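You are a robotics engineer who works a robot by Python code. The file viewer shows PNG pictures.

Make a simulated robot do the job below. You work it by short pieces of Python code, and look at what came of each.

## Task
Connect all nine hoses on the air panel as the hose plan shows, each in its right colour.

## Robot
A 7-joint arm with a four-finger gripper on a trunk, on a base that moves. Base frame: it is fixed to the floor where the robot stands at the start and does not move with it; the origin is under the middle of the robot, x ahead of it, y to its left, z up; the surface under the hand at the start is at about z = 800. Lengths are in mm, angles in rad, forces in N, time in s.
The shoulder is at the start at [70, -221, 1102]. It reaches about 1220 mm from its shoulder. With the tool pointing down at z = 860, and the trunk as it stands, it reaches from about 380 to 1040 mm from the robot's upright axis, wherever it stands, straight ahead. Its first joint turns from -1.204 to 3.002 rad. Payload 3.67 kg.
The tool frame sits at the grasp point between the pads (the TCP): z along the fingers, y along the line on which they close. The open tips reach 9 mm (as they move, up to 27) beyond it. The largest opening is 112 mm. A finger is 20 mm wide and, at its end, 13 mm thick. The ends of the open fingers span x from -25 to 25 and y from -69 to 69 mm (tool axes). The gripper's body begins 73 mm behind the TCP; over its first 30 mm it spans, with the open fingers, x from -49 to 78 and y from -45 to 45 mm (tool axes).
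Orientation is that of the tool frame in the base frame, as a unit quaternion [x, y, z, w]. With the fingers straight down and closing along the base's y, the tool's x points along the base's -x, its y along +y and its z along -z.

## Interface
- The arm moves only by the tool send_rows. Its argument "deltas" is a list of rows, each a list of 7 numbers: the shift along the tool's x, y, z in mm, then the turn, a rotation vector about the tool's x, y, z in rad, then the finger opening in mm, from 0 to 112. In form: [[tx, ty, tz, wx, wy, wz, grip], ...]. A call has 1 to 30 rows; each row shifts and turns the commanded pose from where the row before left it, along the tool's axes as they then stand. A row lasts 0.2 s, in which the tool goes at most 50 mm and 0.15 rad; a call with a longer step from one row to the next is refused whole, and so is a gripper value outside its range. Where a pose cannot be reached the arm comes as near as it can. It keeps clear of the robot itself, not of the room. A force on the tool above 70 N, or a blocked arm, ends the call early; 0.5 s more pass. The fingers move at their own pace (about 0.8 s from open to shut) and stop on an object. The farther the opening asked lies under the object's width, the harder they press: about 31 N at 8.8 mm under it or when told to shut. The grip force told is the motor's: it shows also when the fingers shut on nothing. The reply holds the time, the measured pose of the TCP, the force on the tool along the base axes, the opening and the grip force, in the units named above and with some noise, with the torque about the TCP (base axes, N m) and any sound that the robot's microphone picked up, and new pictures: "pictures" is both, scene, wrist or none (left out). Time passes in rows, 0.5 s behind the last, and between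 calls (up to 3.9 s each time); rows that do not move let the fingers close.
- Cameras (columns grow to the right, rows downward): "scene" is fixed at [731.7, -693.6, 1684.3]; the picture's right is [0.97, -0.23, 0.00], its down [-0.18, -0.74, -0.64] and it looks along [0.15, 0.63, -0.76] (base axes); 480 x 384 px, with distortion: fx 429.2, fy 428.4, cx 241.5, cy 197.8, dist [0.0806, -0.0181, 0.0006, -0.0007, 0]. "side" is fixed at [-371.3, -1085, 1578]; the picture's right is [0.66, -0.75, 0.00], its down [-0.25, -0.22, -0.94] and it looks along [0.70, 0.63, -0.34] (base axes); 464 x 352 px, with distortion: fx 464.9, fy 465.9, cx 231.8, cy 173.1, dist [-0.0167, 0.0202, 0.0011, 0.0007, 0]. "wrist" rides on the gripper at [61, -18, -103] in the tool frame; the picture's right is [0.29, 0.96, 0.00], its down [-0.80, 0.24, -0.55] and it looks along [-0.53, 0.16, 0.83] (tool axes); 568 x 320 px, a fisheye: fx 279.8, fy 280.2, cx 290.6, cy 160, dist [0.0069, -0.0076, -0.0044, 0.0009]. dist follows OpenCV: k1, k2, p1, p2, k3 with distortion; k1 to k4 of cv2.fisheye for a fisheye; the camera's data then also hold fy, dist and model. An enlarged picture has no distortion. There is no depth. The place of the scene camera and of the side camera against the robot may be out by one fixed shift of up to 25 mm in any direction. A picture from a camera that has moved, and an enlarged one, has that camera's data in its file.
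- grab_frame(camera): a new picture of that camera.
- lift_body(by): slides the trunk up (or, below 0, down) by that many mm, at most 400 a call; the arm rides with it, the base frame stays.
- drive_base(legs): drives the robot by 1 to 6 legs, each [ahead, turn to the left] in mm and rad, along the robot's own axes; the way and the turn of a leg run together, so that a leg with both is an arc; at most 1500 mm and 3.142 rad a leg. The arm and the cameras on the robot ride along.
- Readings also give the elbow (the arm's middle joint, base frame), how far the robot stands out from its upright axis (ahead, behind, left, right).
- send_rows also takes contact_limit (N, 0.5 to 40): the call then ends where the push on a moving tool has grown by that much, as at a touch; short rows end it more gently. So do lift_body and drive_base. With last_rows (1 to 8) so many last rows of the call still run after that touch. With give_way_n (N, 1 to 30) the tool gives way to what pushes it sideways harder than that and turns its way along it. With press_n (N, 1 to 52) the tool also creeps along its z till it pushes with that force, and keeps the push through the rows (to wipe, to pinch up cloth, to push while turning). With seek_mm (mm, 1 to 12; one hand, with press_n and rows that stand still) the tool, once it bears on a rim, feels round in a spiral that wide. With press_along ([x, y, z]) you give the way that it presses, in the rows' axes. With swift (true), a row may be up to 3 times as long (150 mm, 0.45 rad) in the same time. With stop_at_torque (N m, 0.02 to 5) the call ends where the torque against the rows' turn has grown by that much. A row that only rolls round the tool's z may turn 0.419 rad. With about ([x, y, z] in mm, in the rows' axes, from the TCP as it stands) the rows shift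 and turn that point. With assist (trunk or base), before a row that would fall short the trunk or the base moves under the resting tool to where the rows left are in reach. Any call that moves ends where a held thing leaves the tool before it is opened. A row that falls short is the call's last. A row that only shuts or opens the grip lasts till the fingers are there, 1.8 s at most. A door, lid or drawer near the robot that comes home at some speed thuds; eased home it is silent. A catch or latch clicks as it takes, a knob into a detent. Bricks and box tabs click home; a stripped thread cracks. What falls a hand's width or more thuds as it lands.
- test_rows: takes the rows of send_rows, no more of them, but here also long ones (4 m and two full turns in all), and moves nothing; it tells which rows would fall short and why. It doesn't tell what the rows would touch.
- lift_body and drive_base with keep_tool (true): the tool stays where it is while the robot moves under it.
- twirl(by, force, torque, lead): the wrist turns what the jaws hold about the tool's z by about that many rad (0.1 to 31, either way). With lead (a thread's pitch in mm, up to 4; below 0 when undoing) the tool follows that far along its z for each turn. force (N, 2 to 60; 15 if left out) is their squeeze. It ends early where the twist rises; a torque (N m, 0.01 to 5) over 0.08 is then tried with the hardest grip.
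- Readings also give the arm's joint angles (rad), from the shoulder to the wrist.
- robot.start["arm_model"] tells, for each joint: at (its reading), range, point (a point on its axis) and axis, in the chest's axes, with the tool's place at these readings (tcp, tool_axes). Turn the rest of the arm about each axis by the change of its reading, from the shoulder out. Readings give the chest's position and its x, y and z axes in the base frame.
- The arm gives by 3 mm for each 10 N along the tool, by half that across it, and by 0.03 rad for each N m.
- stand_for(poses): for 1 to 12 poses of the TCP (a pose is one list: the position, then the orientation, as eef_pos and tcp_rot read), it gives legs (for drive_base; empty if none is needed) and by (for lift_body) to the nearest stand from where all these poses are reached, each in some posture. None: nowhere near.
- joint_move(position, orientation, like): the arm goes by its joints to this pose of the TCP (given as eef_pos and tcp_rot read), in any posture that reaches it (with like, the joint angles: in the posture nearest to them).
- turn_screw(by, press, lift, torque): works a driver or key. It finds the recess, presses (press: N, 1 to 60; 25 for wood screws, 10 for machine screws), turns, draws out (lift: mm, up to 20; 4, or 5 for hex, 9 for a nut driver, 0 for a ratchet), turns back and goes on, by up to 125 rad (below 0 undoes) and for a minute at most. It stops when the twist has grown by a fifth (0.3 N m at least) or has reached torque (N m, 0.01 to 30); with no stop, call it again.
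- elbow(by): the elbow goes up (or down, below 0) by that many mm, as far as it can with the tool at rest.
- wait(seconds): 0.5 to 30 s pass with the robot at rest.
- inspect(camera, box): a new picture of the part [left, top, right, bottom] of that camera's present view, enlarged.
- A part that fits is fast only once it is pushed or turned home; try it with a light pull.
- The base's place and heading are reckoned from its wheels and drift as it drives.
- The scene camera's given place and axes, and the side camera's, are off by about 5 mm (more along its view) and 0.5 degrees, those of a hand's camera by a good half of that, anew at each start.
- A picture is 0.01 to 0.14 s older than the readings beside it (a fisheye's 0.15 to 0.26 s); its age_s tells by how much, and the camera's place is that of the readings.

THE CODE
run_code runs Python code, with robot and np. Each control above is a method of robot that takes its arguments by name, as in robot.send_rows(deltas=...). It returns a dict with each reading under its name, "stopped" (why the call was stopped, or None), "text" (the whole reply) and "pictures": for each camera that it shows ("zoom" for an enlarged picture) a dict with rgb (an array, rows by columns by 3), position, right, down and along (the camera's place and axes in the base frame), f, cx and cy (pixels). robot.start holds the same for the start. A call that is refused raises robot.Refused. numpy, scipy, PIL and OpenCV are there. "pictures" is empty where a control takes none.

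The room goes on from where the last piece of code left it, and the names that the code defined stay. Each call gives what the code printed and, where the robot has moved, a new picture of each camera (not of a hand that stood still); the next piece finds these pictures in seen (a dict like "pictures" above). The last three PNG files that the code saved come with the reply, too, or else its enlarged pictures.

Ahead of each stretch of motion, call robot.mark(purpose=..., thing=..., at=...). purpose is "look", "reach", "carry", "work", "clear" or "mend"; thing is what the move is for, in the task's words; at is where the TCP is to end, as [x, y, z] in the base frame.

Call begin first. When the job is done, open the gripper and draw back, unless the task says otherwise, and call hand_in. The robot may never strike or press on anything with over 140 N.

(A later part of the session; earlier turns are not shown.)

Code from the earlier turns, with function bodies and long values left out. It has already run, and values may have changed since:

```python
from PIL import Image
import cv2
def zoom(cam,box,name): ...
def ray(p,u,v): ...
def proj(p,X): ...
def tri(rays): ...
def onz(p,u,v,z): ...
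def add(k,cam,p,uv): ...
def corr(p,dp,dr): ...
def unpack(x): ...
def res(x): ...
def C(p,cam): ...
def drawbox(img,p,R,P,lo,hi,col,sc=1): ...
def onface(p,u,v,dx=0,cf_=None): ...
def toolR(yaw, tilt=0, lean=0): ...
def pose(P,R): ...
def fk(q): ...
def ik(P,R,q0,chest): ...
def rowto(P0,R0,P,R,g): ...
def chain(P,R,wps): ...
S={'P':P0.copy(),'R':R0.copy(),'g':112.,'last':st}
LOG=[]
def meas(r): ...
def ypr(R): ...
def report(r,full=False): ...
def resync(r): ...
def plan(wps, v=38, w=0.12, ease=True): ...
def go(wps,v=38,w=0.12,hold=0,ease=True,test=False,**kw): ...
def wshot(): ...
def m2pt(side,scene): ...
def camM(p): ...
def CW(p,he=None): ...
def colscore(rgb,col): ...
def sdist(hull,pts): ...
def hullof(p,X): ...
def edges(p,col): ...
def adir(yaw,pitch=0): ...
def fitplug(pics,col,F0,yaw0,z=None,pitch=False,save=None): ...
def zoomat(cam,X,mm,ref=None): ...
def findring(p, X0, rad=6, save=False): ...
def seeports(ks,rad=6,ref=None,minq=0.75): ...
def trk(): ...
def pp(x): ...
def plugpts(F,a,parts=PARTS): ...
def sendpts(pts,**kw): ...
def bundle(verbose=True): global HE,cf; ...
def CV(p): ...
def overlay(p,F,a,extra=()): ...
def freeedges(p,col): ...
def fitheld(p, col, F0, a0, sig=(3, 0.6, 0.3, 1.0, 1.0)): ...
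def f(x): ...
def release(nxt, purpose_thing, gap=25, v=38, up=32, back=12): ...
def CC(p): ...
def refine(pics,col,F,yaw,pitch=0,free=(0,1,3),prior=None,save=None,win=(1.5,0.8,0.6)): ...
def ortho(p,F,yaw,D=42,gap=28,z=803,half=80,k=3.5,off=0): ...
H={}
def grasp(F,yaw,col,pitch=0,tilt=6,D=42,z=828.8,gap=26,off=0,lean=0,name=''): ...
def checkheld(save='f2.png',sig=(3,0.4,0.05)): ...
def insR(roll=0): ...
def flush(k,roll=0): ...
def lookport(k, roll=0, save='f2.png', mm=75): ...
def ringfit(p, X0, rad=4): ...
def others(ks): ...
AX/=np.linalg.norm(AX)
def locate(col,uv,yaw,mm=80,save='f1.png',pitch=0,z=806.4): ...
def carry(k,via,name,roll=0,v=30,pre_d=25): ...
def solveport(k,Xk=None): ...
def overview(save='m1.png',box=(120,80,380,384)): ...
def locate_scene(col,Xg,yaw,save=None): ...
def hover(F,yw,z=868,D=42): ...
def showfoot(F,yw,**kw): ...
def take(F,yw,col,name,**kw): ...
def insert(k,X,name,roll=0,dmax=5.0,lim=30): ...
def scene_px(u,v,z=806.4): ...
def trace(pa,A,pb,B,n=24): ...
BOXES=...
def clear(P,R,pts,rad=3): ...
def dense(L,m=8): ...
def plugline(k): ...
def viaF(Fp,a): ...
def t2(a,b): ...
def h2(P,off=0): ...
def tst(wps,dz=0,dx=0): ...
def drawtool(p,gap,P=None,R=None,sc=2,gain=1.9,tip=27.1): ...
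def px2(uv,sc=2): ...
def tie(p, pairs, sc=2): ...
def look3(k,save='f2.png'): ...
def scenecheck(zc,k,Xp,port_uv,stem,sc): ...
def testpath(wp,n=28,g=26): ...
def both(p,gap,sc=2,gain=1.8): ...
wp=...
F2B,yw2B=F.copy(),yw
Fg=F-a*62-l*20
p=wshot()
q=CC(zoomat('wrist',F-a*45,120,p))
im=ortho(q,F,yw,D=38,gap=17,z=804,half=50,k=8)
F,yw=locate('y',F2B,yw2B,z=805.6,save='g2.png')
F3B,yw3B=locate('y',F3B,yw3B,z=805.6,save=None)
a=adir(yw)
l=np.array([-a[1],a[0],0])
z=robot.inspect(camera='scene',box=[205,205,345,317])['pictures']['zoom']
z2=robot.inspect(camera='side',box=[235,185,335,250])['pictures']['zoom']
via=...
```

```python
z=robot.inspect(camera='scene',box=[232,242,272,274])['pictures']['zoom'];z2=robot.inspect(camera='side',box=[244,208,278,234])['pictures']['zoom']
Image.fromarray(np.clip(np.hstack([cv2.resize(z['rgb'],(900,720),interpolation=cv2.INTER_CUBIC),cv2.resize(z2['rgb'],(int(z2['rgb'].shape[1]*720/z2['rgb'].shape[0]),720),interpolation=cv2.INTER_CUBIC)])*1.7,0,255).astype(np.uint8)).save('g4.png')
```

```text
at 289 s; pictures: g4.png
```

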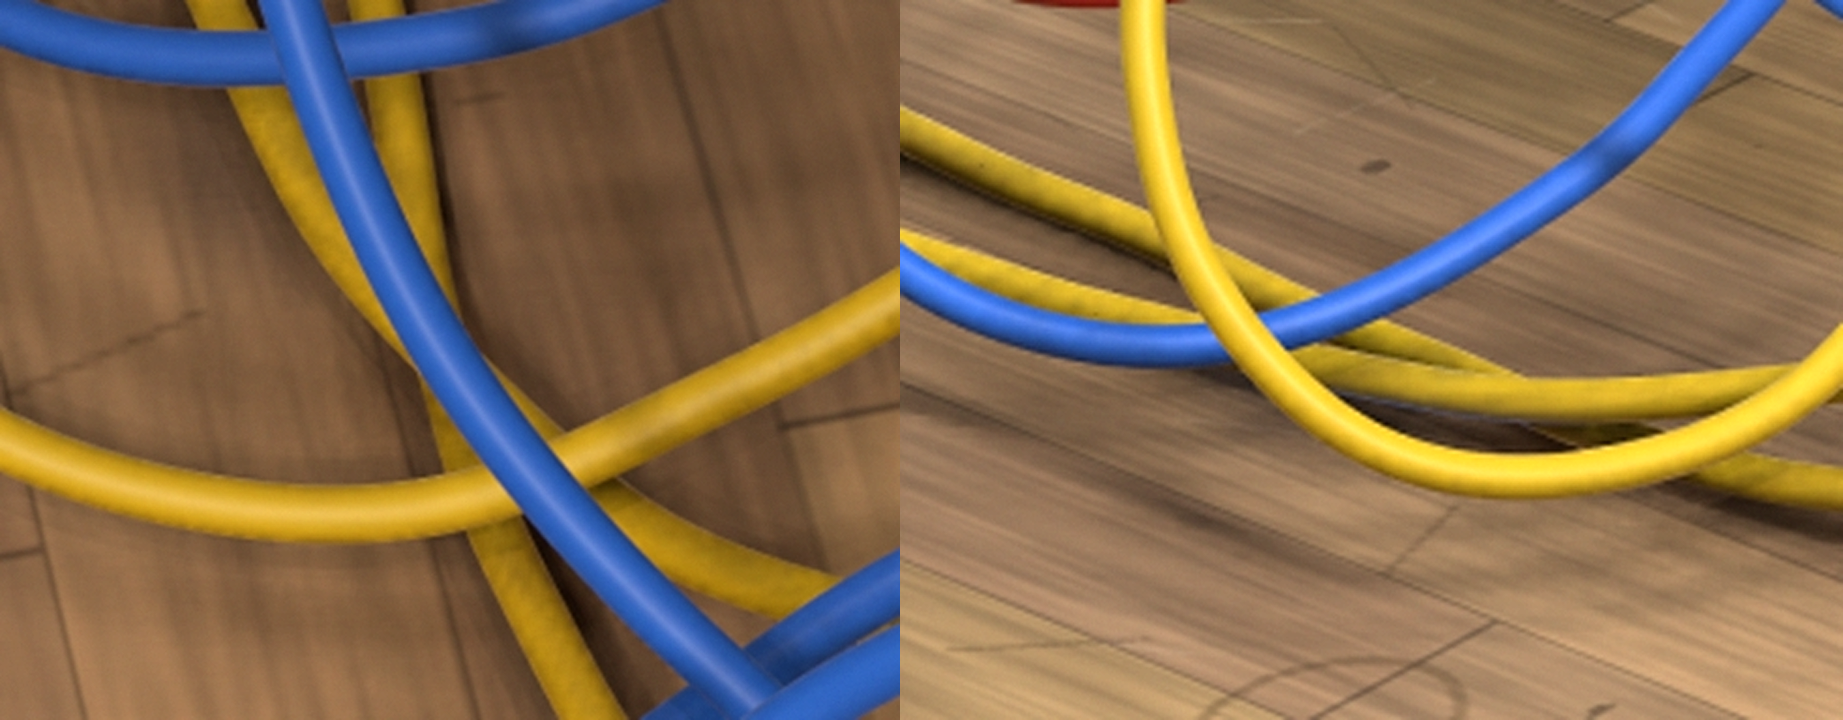

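```python
a=adir(yw);l=np.array([-a[1],a[0],0]);zg=827.7
P1=np.append((F-a*35+l*2.44)[:2],zg);Pg=np.append((F-a*40.5)[:2],zg);R1=toolR(yw-6.5,6,0);Rg=toolR(yw,6,0)
robot.mark(purpose='reach',thing='free plug of yellow hose 2B',at=Pg.tolist())
rows,pts=plan([(P1+[0,0,18],(yw-6.5,6,0),18),(P1+[0,0,6],(yw-6.5,6,0),18)],v=13)
pts+=[(P1+[0,0,3],R1,18),(P1+[0,0,1.6],R1,18),((P1+Pg)/2+[0,0,1.4],toolR(yw-3.2,6,0),18),(Pg+[0,0,1.1],Rg,18),(Pg+[0,0,.5],Rg,18),(Pg,Rg,0),(Pg,Rg,0),(Pg,Rg,0)]
r=sendpts(pts)
fz=r['mean force'][2];Pa=Pg+[0,0,max(0,fz)*0.3]
Ft=Rg.T@(F-Pa);Ft[1]=0;H.update(Ft=Ft,at=Rg.T@adir(yw),col='y',rel=6);print('planned',Ft)
Ft,q=checkheld('g1.png');print(Ft)
```

```text
t 291.9 P [891.6 136.1 829.1] ypr [76.9   5.96 -0.05] err [0.87 1.52 1.4 ] F [0.1, 0.1, 2.9] T [0.08, 0.0, 0.03] gap 13.1 gf 30.6 stop None ['mean force: [0.29, -0.61, 2.46]', "joints allow a turn about the tool's z of: [4.014, -2.967]"]
planned [-37.89   0.    26.95]
refined [900.63 175.48 804.85  77.01  -0.01] res 0.175 [44]
seen Ft [-39.46  -0.39  27.11] diff [-1.57 -0.39  0.17] dyaw 0.04
[-39.46  -0.39  27.11]
at 292 s; pictures: scene, wrist, side, g1.png
```

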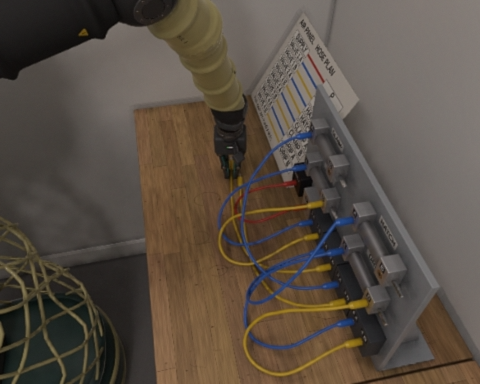

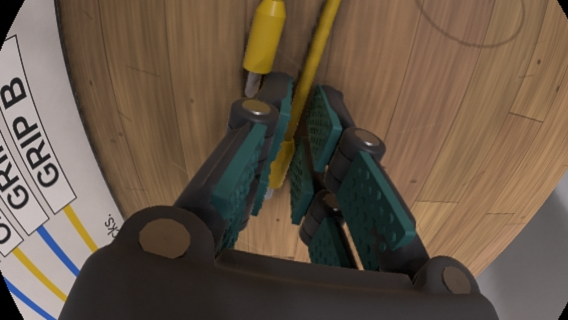

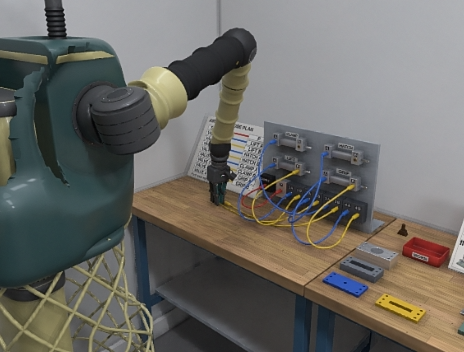

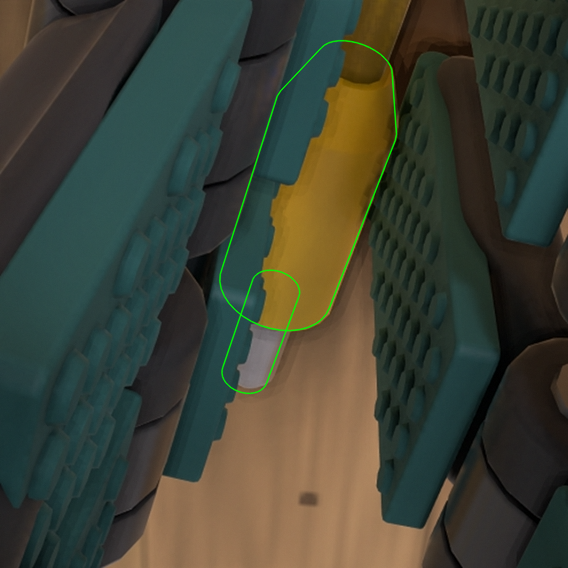

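```python
H['Ft']=np.array([-38.7,0,26.2])
robot.mark(purpose='carry',thing='yellow hose 2B plug to HATCH B',at=[705,-195,930])
r=go([((888,130,850),(78,6,0),0),((790,75,868),(94,6,0),0),((712,-65,884),(86,6,0),0),((705,-195,930),(55,6,0),0)],v=30,test=True)
overview('g1.png')
```

```text
t 295.8 P [ 703.  -193.9  930.4] ypr [54.72  6.15 -0.09] err [-2.   1.1  0.4] F [-0.9, 0.2, 0.1] T [0.0, 0.0, -0.01] gap 13.1 gf 31.1 stop None ["joints allow a turn about the tool's z of: [5.585, -1.92]"]
at 296 s; pictures: scene, wrist, side, g1.png
```

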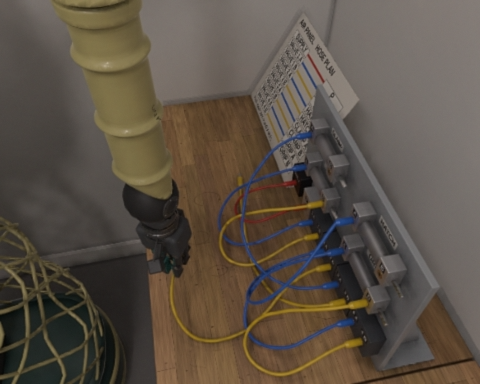

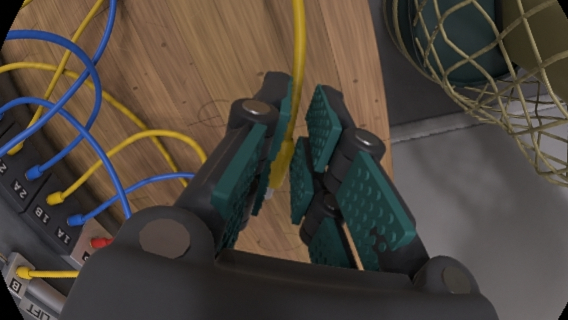

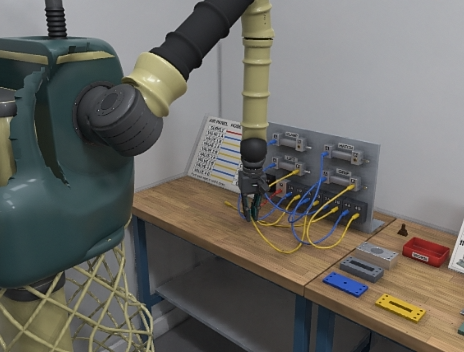

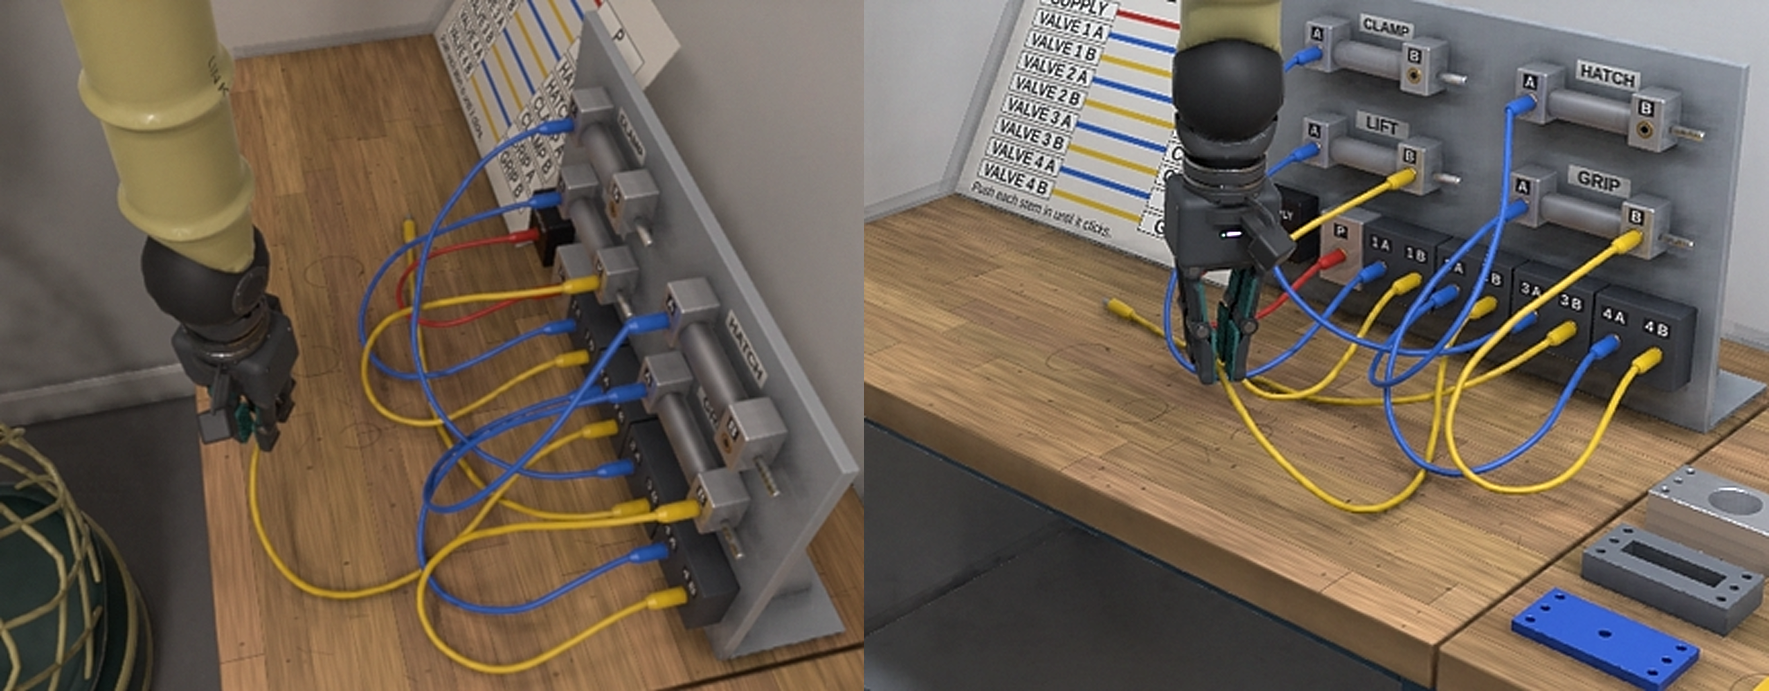

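```python
r=carry('HB',[((722,-270,1000),(28,6,0)),((785,-335,1065),(10,6,0)),((870,-378,1095),(2,6,0))],'yellow hose 2B plug to HATCH B',v=27)
Ft,X=lookport('HB',save='g2.png');X=solveport('HB');print(X)
overview('g1.png')
```

```text
t 299.7 P [ 950.1 -388.3 1093. ] ypr [-1.03  5.96  0.05] err [-2.53 -0.02  0.3 ] F [-0.3, 0.6, 0.1] T [0.0, 0.0, 0.02] gap 13.1 gf 31.3 stop None ["joints allow a turn about the tool's z of: [4.014, -3.665]"]
refined [ 993.89 -389.67 1070.68   -0.93   -0.01] res 0.063 [20]
seen Ft [-38.75  -0.61  26.21] diff [-0.05 -0.61  0.01] dyaw 0.12
port HB [1018.87 -388.32 1070.09] vs map+OFF [ 0.02  1.1  -0.6 ] 0.56
ports [('HB', np.float32(0.56))] offset [-0.59 -0.66  0.98] cost 0.5
[1018.56 -388.28 1070.47]
at 305 s; pictures: scene, wrist, side, g2.png, g1.png
```

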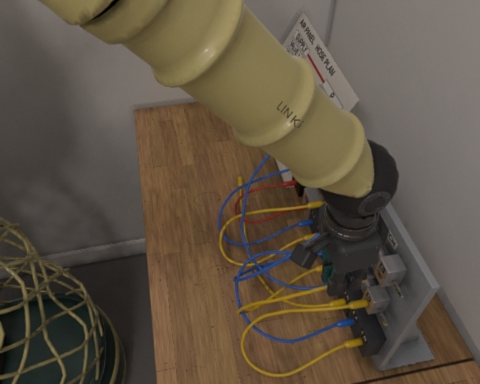

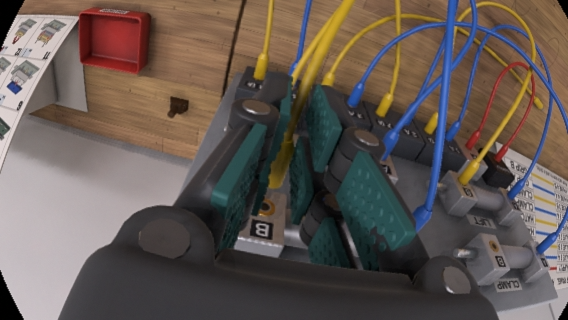

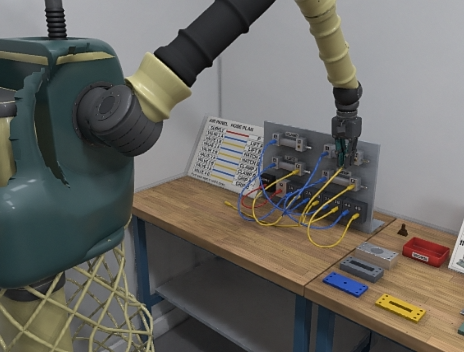

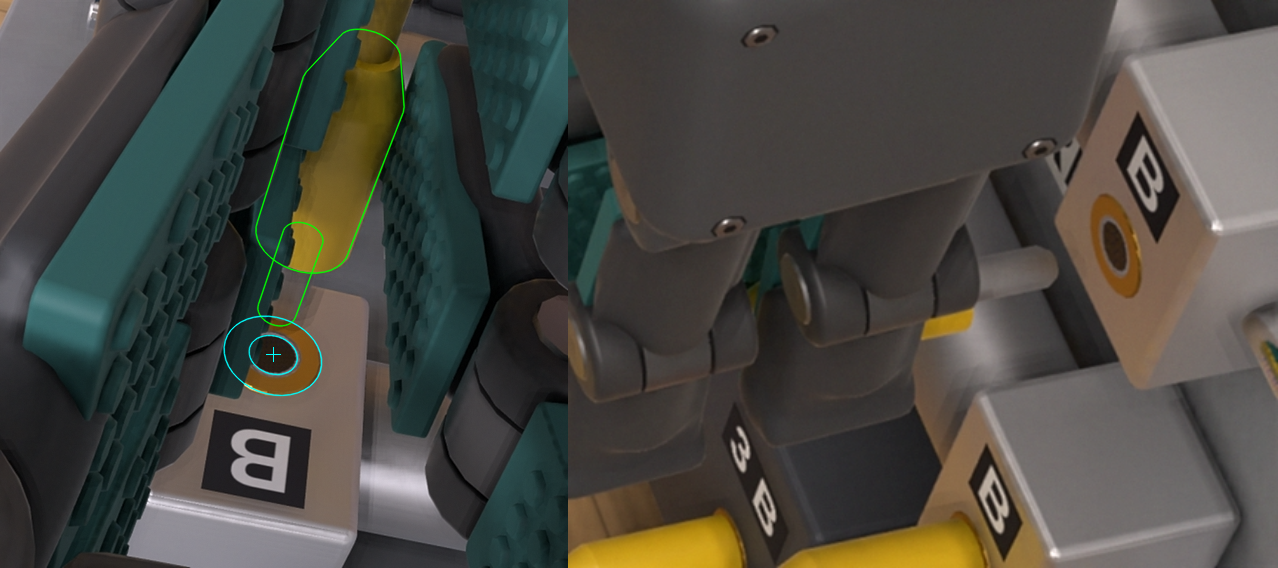

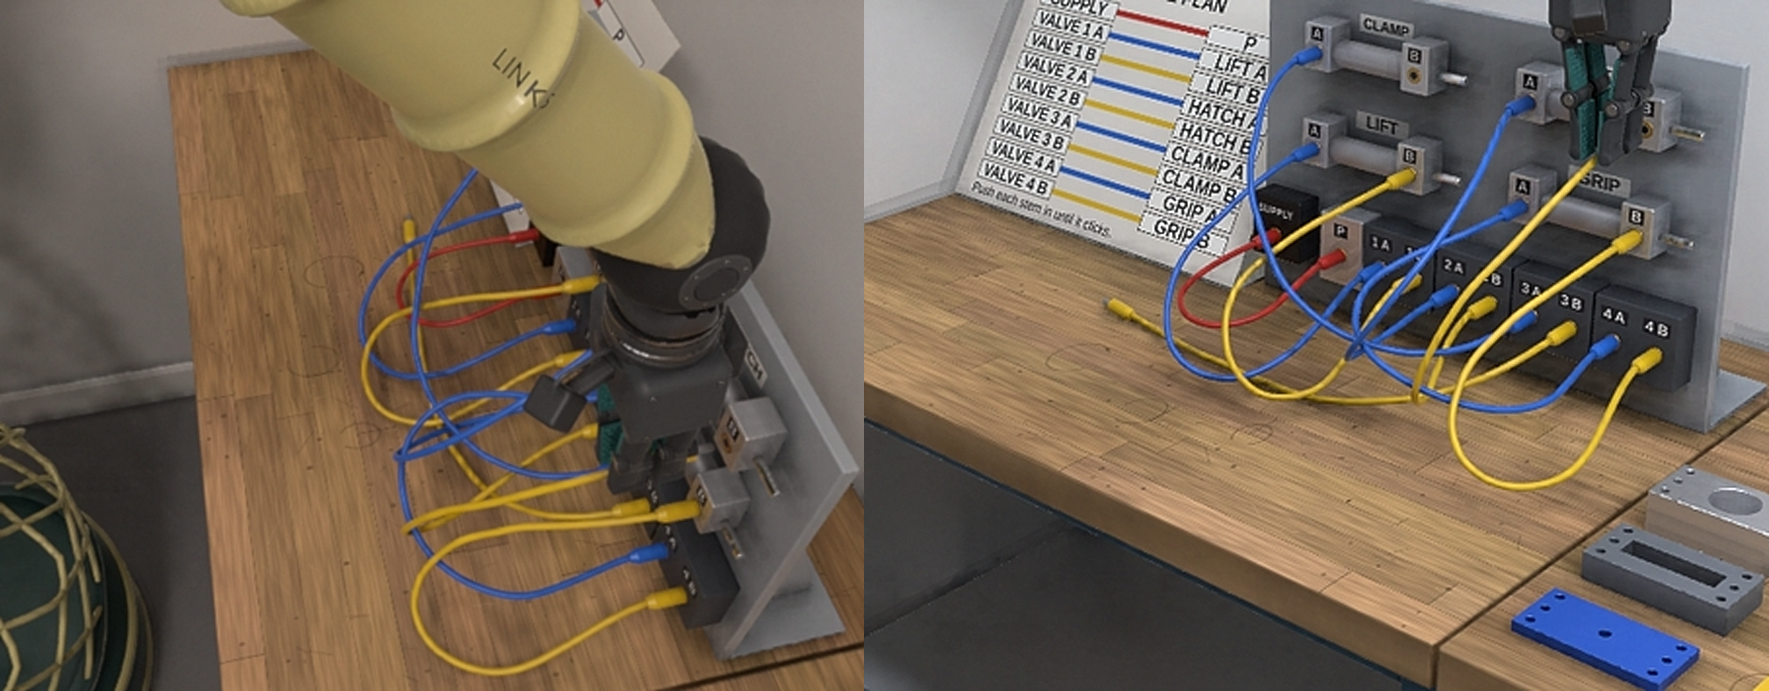

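```python
Fw=S['P']+S['R']@H['Ft']
zc=zoomat('scene',Fw+AX*12,45)
Image.fromarray(np.clip(cv2.resize(zc['rgb'],None,fx=3,fy=3,interpolation=cv2.INTER_CUBIC)*1.9,0,255).astype(np.uint8)).save('g5.png')
r=robot.wait(seconds=0.5) if False else None
```

```text
at 309 s; pictures: g5.png
```

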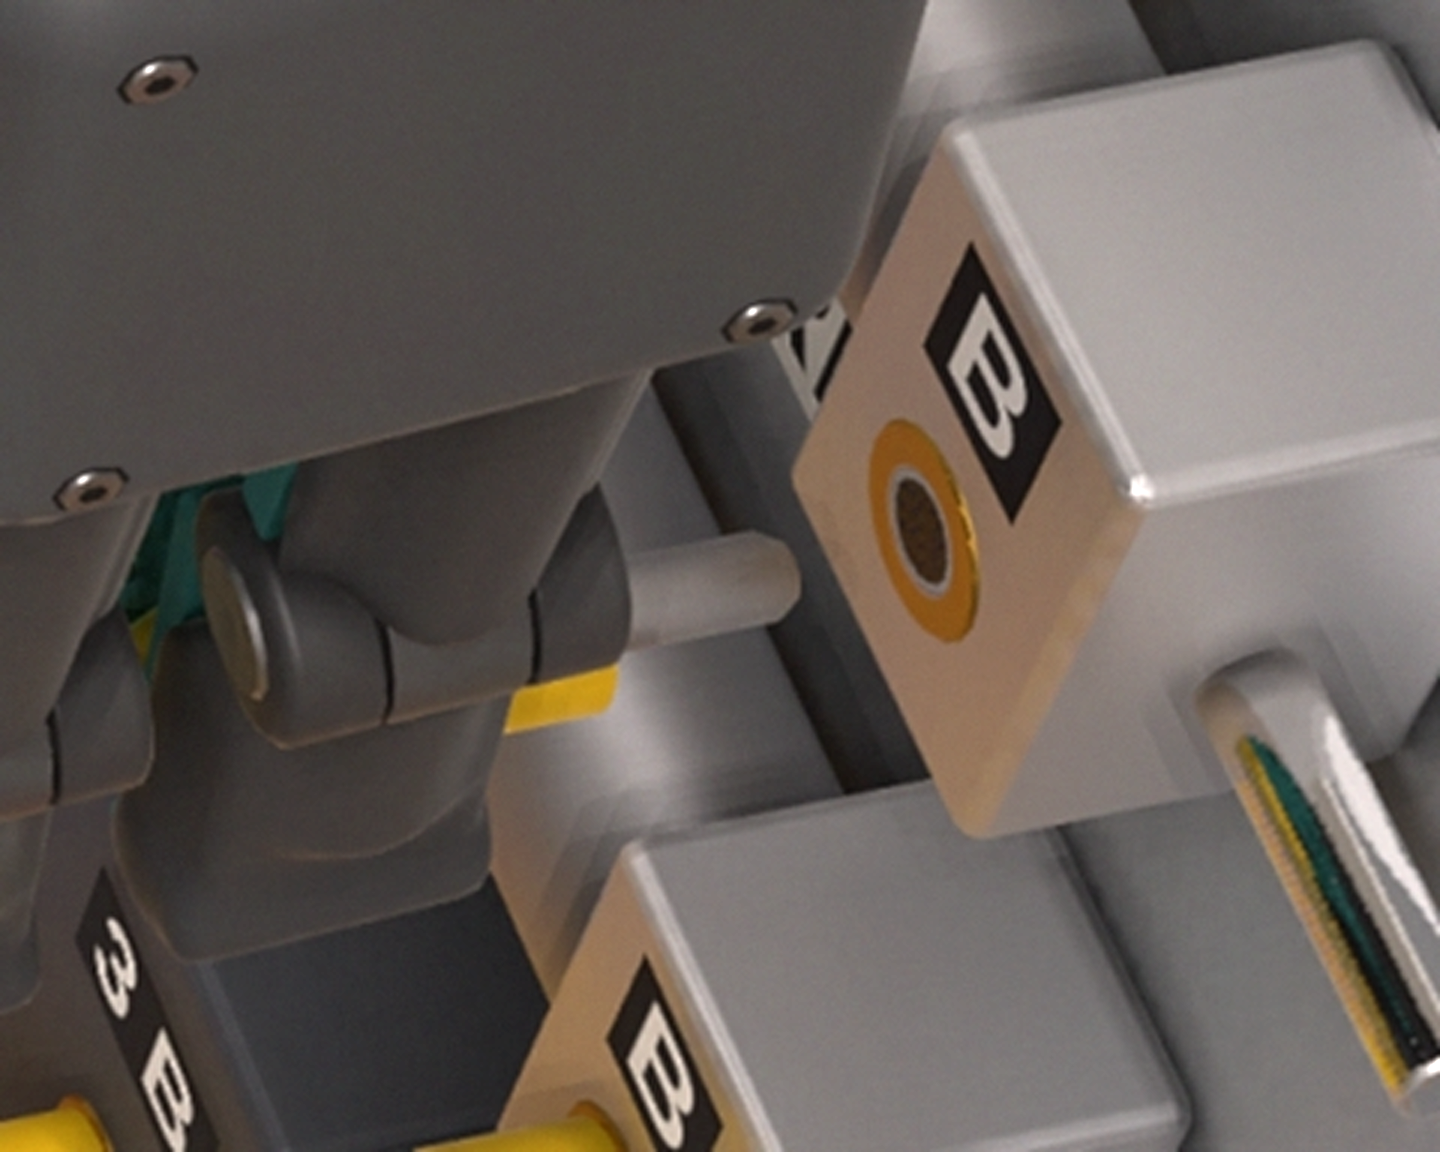

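```python
H['Ft']=np.array([-38.75,-0.6,26.2]);Xp=np.array([1018.6,-388.35,1070.5])
q2=scenecheck(zc,'HB',Xp,(923,530),[(640,600),(750,580),(792,572)],3)
r=insert('HB',Xp-AX*0.5,'yellow hose 2B plug into HATCH B')
overview('g1.png')
```

```text
shift [-1.27 -0.77 -0.99]
pts [[ 997.62 -389.6  1071.81]
 [1005.53 -389.6  1071.26]
 [1008.55 -389.6  1071.11]] planned F [ 993.89 -389.6  1070.69]
t 313.3 P [ 975.3 -388.5 1092.3] ypr [-1.27  6.42 -0.04] err [ 1.76 -1.53 -0.21] F [10.1, -1.9, -2.5] T [-0.04, -0.13, -0.08] gap 12.8 gf 30.8 stop None ['mean force: [9.75, -2.05, -2.06]', "joints allow a turn about the tool's z of: [4.014, -3.491]", 'heard: snap']
at 313 s; pictures: scene, wrist, side, f2.png, g1.png
```

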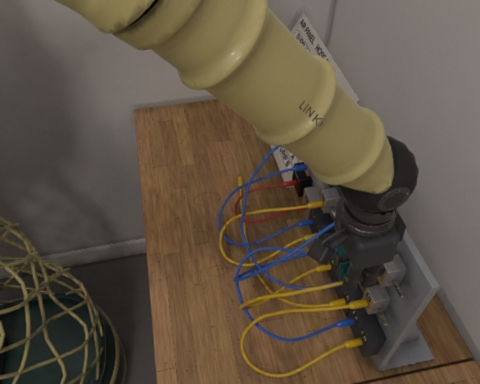

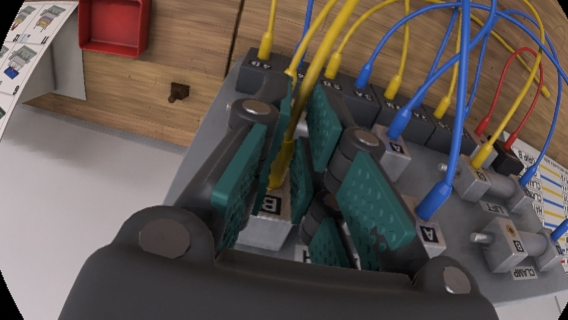

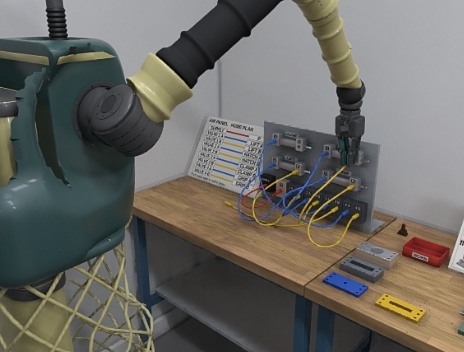

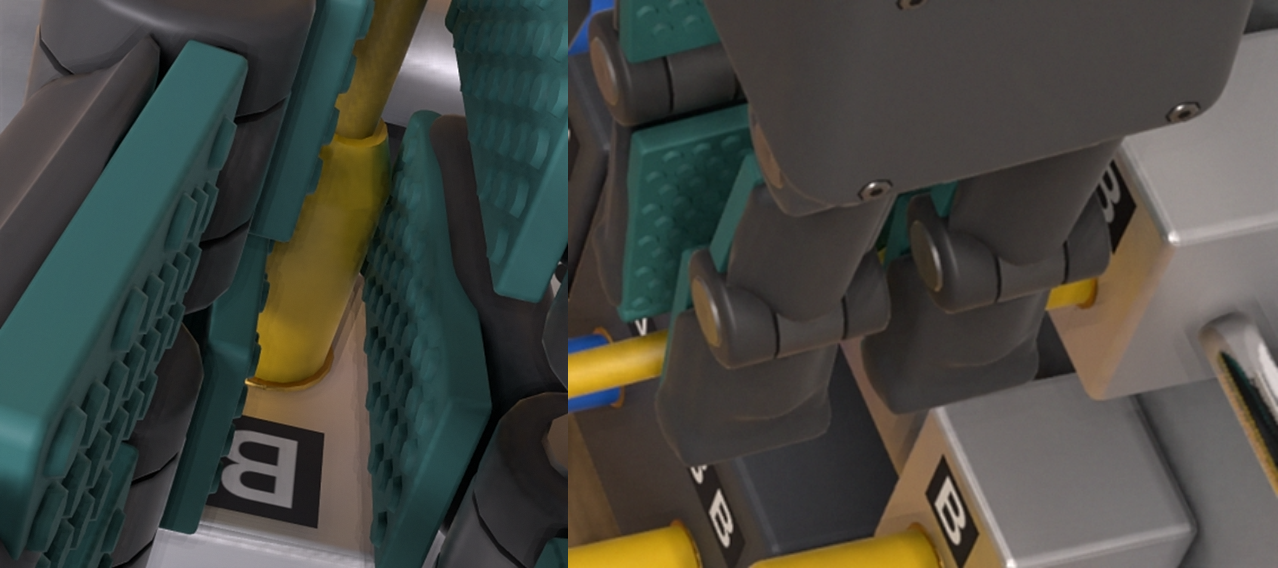

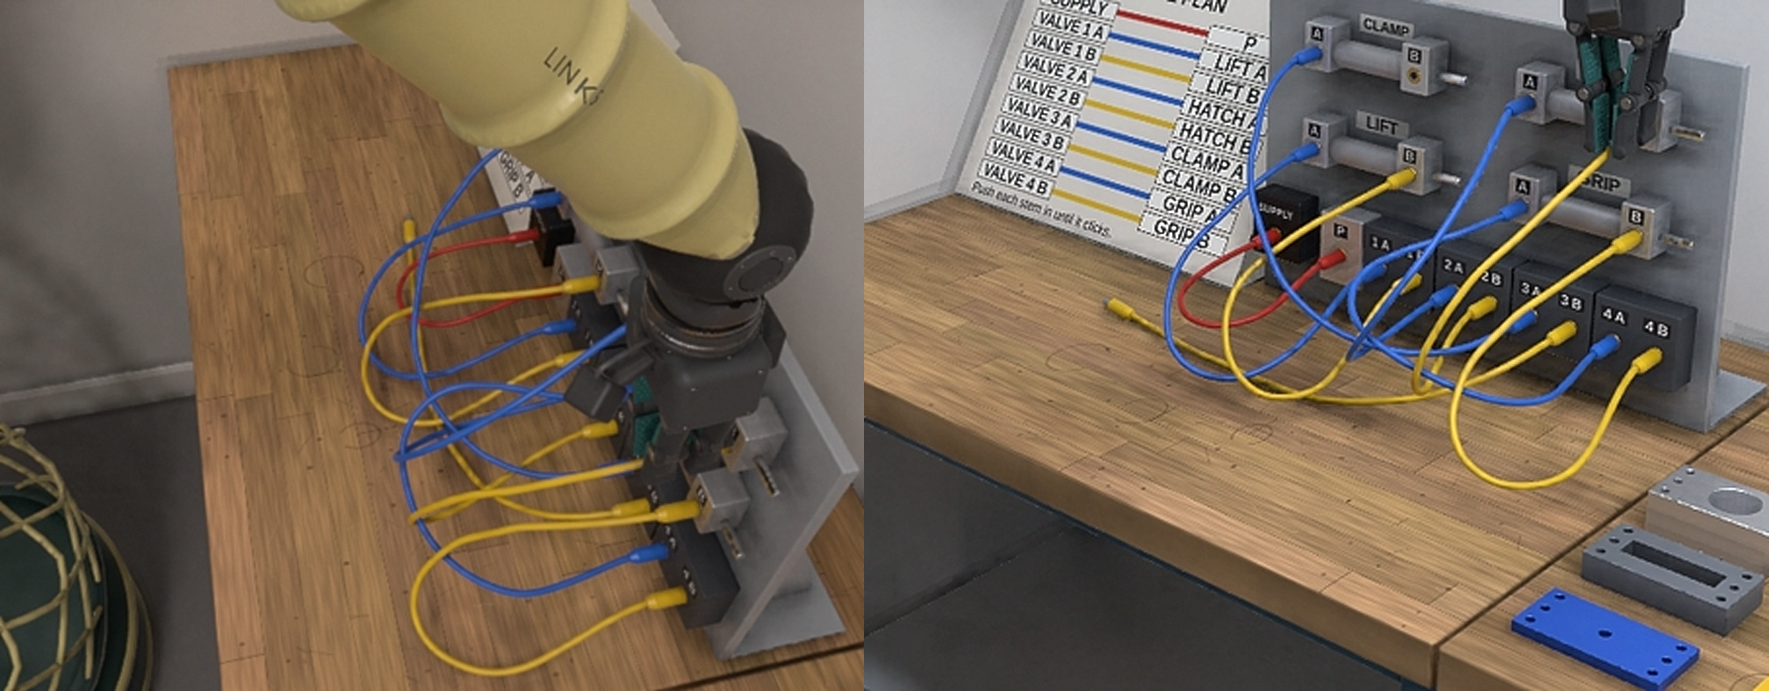

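```python
F,yw=locate_scene('y',np.array([909,106,806.4]),79,save='g2.png')
zA=robot.inspect(camera='scene',box=[205,120,335,260])['pictures']['zoom'];zB=robot.inspect(camera='side',box=[210,140,300,230])['pictures']['zoom']
print(zA['rgb'].shape,zB['rgb'].shape)
Image.fromarray(np.clip(cv2.resize(zA['rgb'],None,fx=2.5,fy=2.5,interpolation=cv2.INTER_CUBIC)*1.5,0,255).astype(np.uint8)).save('g6.png')
Image.fromarray(np.clip(cv2.resize(zB['rgb'],None,fx=2.5,fy=2.5,interpolation=cv2.INTER_CUBIC)*1.5,0,255).astype(np.uint8)).save('g7.png')
```

```text
scene plug [906.75 105.52 806.4 ] 77.8 0.12 185
(384, 480, 3) (354, 464, 3)
at 313 s; pictures: g2.png, g6.png, g7.png
```

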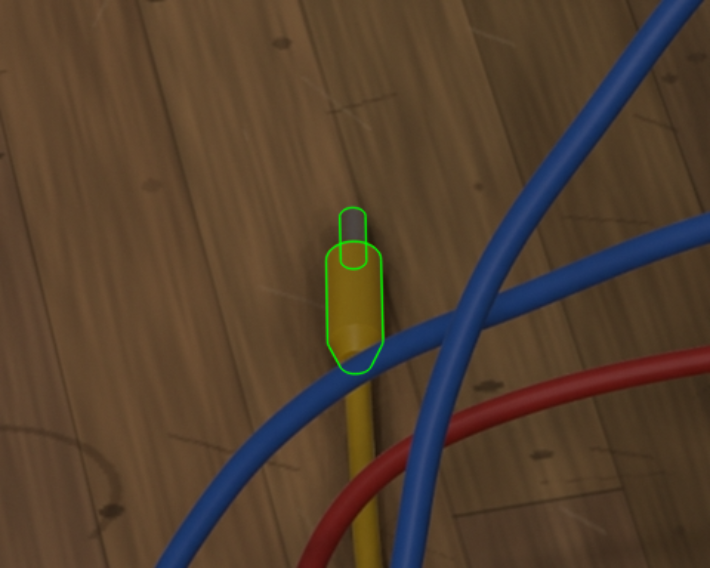

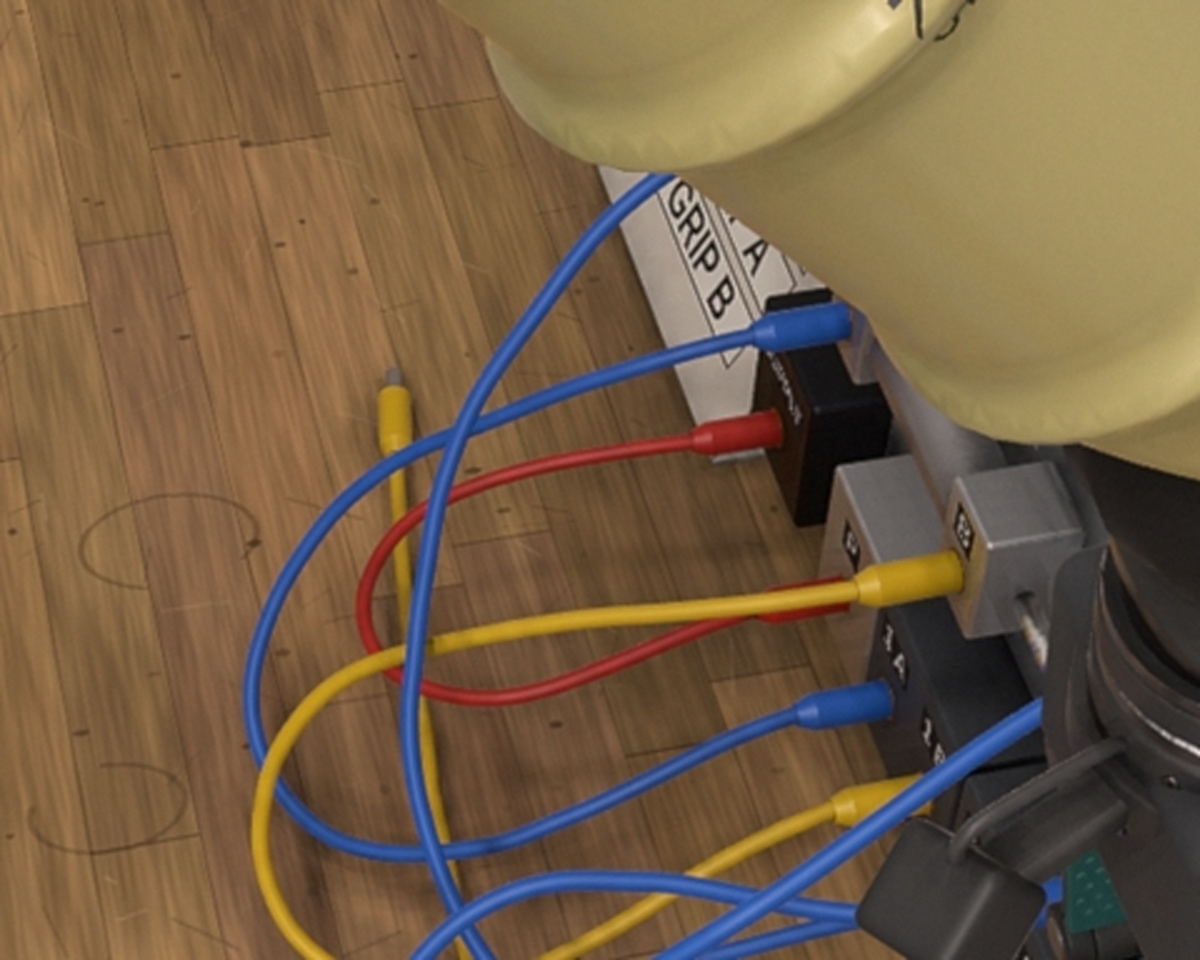

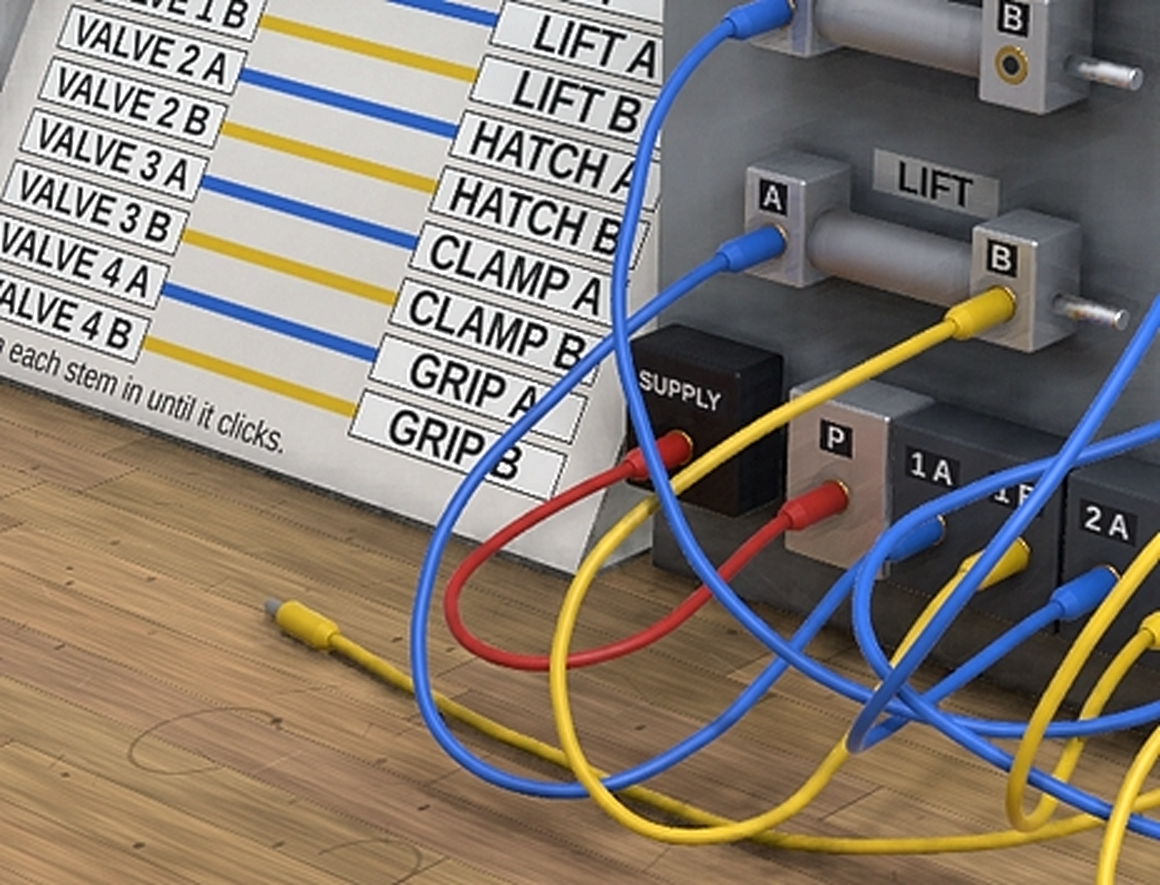

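```python
pa=C(zA,'scene');pb=C(zB,'side');sc=lambda L:[px2(u,2.5) for u in L]
L1A=trace(pa,sc([(755,335),(620,370),(480,422),(380,470),(300,550),(255,650),(258,750),(320,835),(420,853),(560,815),(700,748),(795,715)]),pb,sc([(722,262),(620,335),(520,430),(455,505),(425,580),(418,670),(450,745),(540,790),(640,775),(760,690),(840,590),(885,550)]))
LR=trace(pa,sc([(695,440),(570,460),(450,497),(380,555),(365,625),(410,680),(500,697),(620,665),(760,612)]),pb,sc([(628,468),(550,505),(480,555),(452,605),(480,650),(545,664),(640,645),(720,580),(785,520)]))
L3A=trace(pa,sc([(670,178),(590,245),(500,365),(445,480),(418,610),(410,720),(430,840),(480,955)]),pb,sc([(700,45),(660,110),(630,210),(620,310),(645,440),(700,560),(780,650),(900,710)]))
print(np.round(L1A[:14]));print(np.round(LR[:16:2]));print(np.round(L3A[::2]));print(BOXES)
pts=np.vstack([dense(L1A),dense(LR),dense(L3A)])
for tilt in(6,0,-4):
    for z in(828,870,900,950,1000):
        print(tilt,z,clear(hover(F,yw,z),toolR(yw,tilt,0),pts))
```

```text
[[994. -46. 973.   0.]
 [976. -42. 968.   0.]
 [959. -37. 960.   0.]
 [942. -34. 952.   0.]
 [925. -26. 938.   0.]
 [909. -18. 923.   0.]
 [892.  -8. 904.   0.]
 [871. -21. 909.   0.]
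 [856. -19. 891.   0.]
 [841. -24. 876.   0.]
 [829. -31. 859.   0.]
 [821. -42. 844.   0.]
 [817. -58. 831.   0.]
 [819. -78. 823.   0.]]
[[995.  -1. 874.   0.]
 [967.  -0. 874.   0.]
 [941.   2. 871.   0.]
 [914.   3. 865.   0.]
 [889.   1. 855.   0.]
 [868. -20. 850.   0.]
 [865. -49. 846.   0.]
 [882. -74. 848.   0.]]
[[ 962.  -41. 1046.    0.]
 [ 939.  -52. 1041.    0.]
 [ 921.  -60. 1029.    0.]
 [ 906.  -67. 1013.    0.]
 [ 892.  -76.  996.    0.]
 [ 879.  -88.  980.    0.]
 [ 870. -102.  962.    0.]
 [ 863. -117.  945.    0.]
 [ 857. -134.  928.    0.]
 [ 855. -151.  912.    0.]
 [ 856. -170.  898.    0.]
 [ 860. -191.  886.    0.]]
[((-28, -40, -138), (28, 40, -73)), ((-49, -16, -120), (-28, 16, -83)), ((44, -35, -122), (79, -1, -86)), ((26, -26, -125), (50, -4, -105)), ((-26, -20, -15), (26, 20, 26)), ((-27, -28, -33), (27, 28, -12)), ((-26, -33, -75), (26, 33, -30)), ((-40, -40, -190), (40, 40, -138))]
6 828 (np.float64(-3.0), 2, array([914., -21., 928.]))
6 870 (np.float64(11.3), 2, array([924., -26., 937.]))
6 900 (np.float64(29.6), 2, array([ 917.,  -62., 1025.]))
6 950 (np.float64(28.3), 2, array([ 928.,  -57., 1034.]))
6 1000 (np.float64(47.2), 2, array([ 940.,  -52., 1042.]))
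0 828 (np.float64(-3.0), 2, array([910., -19., 924.]))
0 870 (np.float64(18.2), 2, array([926., -27., 939.]))
0 900 (np.float64(29.2), 4, array([910.,   6., 860.]))
0 950 (np.float64(35.8), 2, array([ 930.,  -56., 1035.]))
0 1000 (np.float64(56.7), 2, array([ 944.,  -50., 1043.]))
-4 828 (np.float64(1.1), 2, array([904., -15., 917.]))
-4 870 (np.float64(20.7), 4, array([904.,  11., 851.]))
-4 900 (np.float64(28.6), 4, array([911.,   5., 861.]))
-4 950 (np.float64(41.0), 2, array([ 934.,  -54., 1038.]))
-4 1000 (np.float64(62.9), 2, array([ 949.,  -48., 1045.]))
at 313 s; pictures: none, as the robot has not moved
```

```python
for t in LOG[-7:]:
    print([l for l in t.split('\n') if l.startswith(('eef_pos','joint angles','elbow','chest position'))])
L1s=L1A.copy();L1s[5:9,:3]=[[908,-22,927],[890,-19,914],[872,-19,903],[856,-20,891]]
pts=np.vstack([dense(L1s),dense(LR),dense(L3A)])
for tilt,D in((6,42),(0,40),(-4,38.5),(-6,37.5),(-8,36.7)):
    print(tilt,[clear(hover(F,yw,z,D),toolR(yw,tilt,0),pts)[:2] for z in(828,840,855,870)])
for tl,D in((-6,37.5),(-3,39)):
    wp=[((900,-330,1140),(8,6,0),24),((815,-130,1120),(42,5,0),24),((835,50,1010),(72,0,0),24),(hover(F,yw,905,D),(yw,tl,0),24),(hover(F,yw,870,D),(yw,tl,0),24)]
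    via=[(hover(F,yw,828,D),(yw,tl,0),0),((885,72,852),(80,tl,0),0),((780,45,868),(92,tl,0),0),((715,-70,890),(80,tl,0),0),((705,-165,950),(48,tl,0),0),((760,-175,1050),(15,tl,0),0),((870,-160,1095),(2,tl,0),0),((987,-159,1094),(-1,tl,0),0)]
    print(testpath([(S['P']+[-12,0,32],ypr(S['R']),24)]+wp+via,n=30))
```

```text
['eef_pos: [950.3, -278.1, 1075.0]', 'joint angles: [2.168, 0.827, 0.586, 2.093, 0.578, 0.803, -1.333]', 'elbow: [549.8, -589.4, 1500.6]', 'chest position: [159.6, 0.0, 1319.3]']
['eef_pos: [973.2, -278.2, 1073.0]', 'joint angles: [2.131, 0.812, 0.609, 2.042, 0.546, 0.794, -1.311]', 'elbow: [561.9, -582.2, 1495.8]', 'chest position: [160.3, -0.5, 1320.6]']
['eef_pos: [888.5, 140.0, 871.1]', 'joint angles: [1.929, -0.145, 0.524, 1.525, -0.756, -0.517, -0.433]', 'elbow: [718.1, -130.0, 1473.3]', 'chest position: [160.1, -0.2, 1320.5]']
['eef_pos: [891.6, 136.1, 829.1]', 'joint angles: [1.869, -0.168, 0.482, 1.491, -0.775, -0.466, -0.337]', 'elbow: [725.1, -114.9, 1439.5]', 'chest position: [158.9, -0.0, 1321.2]']
['eef_pos: [703.0, -193.9, 930.4]', 'joint angles: [2.276, 0.019, 0.031, 2.267, -0.735, 0.075, -0.218]', 'elbow: [649.9, -228.0, 1629.6]', 'chest position: [159.8, -1.9, 1322.6]']
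['eef_pos: [950.1, -388.3, 1093.0]', 'joint angles: [2.398, 0.332, -0.01, 1.696, -0.38, -0.6, 0.079]', 'elbow: [589.3, -393.0, 1657.0]', 'chest position: [159.2, -1.0, 1321.3]']
['eef_pos: [975.3, -388.5, 1092.3]', 'joint angles: [2.367, 0.326, 0.005, 1.635, -0.367, -0.625, 0.073]', 'elbow: [602.7, -387.8, 1647.0]', 'chest position: [161.4, -2.1, 1320.6]']
6 [(np.float64(-3.0), 2), (np.float64(-3.0), 2), (np.float64(-1.8), 2), (np.float64(10.8), 2)]
0 [(np.float64(2.4), 2), (np.float64(2.4), 2), (np.float64(7.0), 2), (np.float64(18.7), 2)]
-4 [(np.float64(10.6), 2), (np.float64(10.3), 2), (np.float64(15.6), 2), (np.float64(24.2), 4)]
-6 [(np.float64(14.6), 2), (np.float64(14.7), 2), (np.float64(20.2), 2), (np.float64(24.3), 4)]
-8 [(np.float64(18.6), 2), (np.float64(19.2), 2), (np.float64(24.7), 2), (np.float64(24.2), 4)]
(41, 'every row is in reach')
(41, 'every row is in reach')
at 313 s; pictures: scene, wrist, side
```

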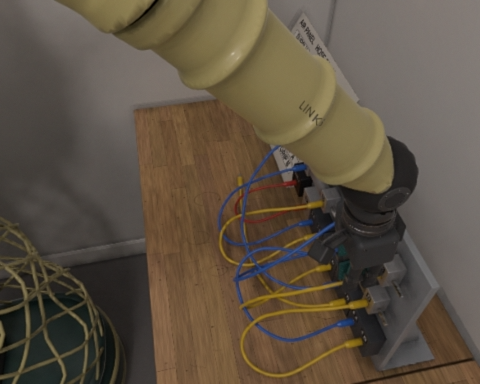

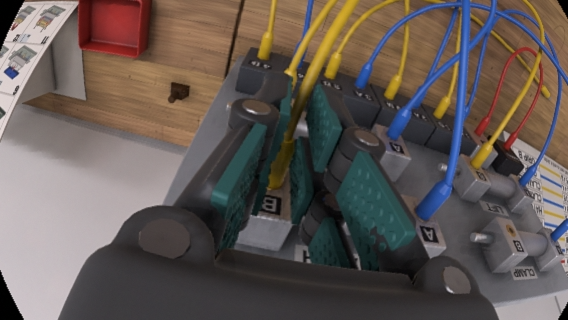

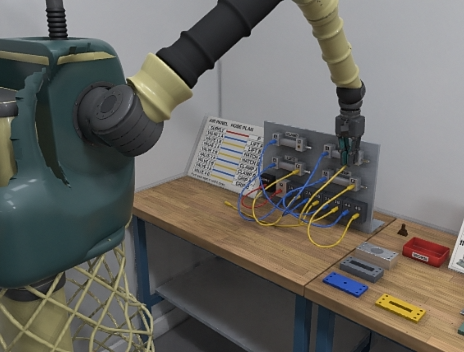

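```python
tl,D=-4,39
wp=[((900,-335,1140),(8,6,0),24),((818,-130,1120),(42,4,0),24),((838,52,1010),(72,-1,0),24),(hover(F,yw,905,D),(yw,tl,0),24),(hover(F,yw,870,D),(yw,tl,0),24)]
r=release(wp,'yellow hose 2B at HATCH B, on to yellow hose 3B',gap=24,up=34,back=12)
ez=r['eef_pos'][2]-S['P'][2]
F,yw=locate('y',F,yw,z=806.4-0.7*ez,save='g2.png');showfoot(F,yw,gap=24,D=37.5)
overview('g1.png')
```

```text
t 318.4 P [898.9  67.1 869.9] ypr [77.41 -3.81 -0.18] err [ 0.36 -0.29 -0.1 ] F [0.3, -0.7, 0.4] T [0.02, 0.02, 0.03] gap 23.5 gf 0.0 stop None ["joints allow a turn about the tool's z of: [3.84, -2.793]"]
refined [909.91 105.11 806.47  78.18   0.  ] res 0.05 [103]
at 318 s; pictures: scene, wrist, side, g2.png, m1.png, g1.png
```

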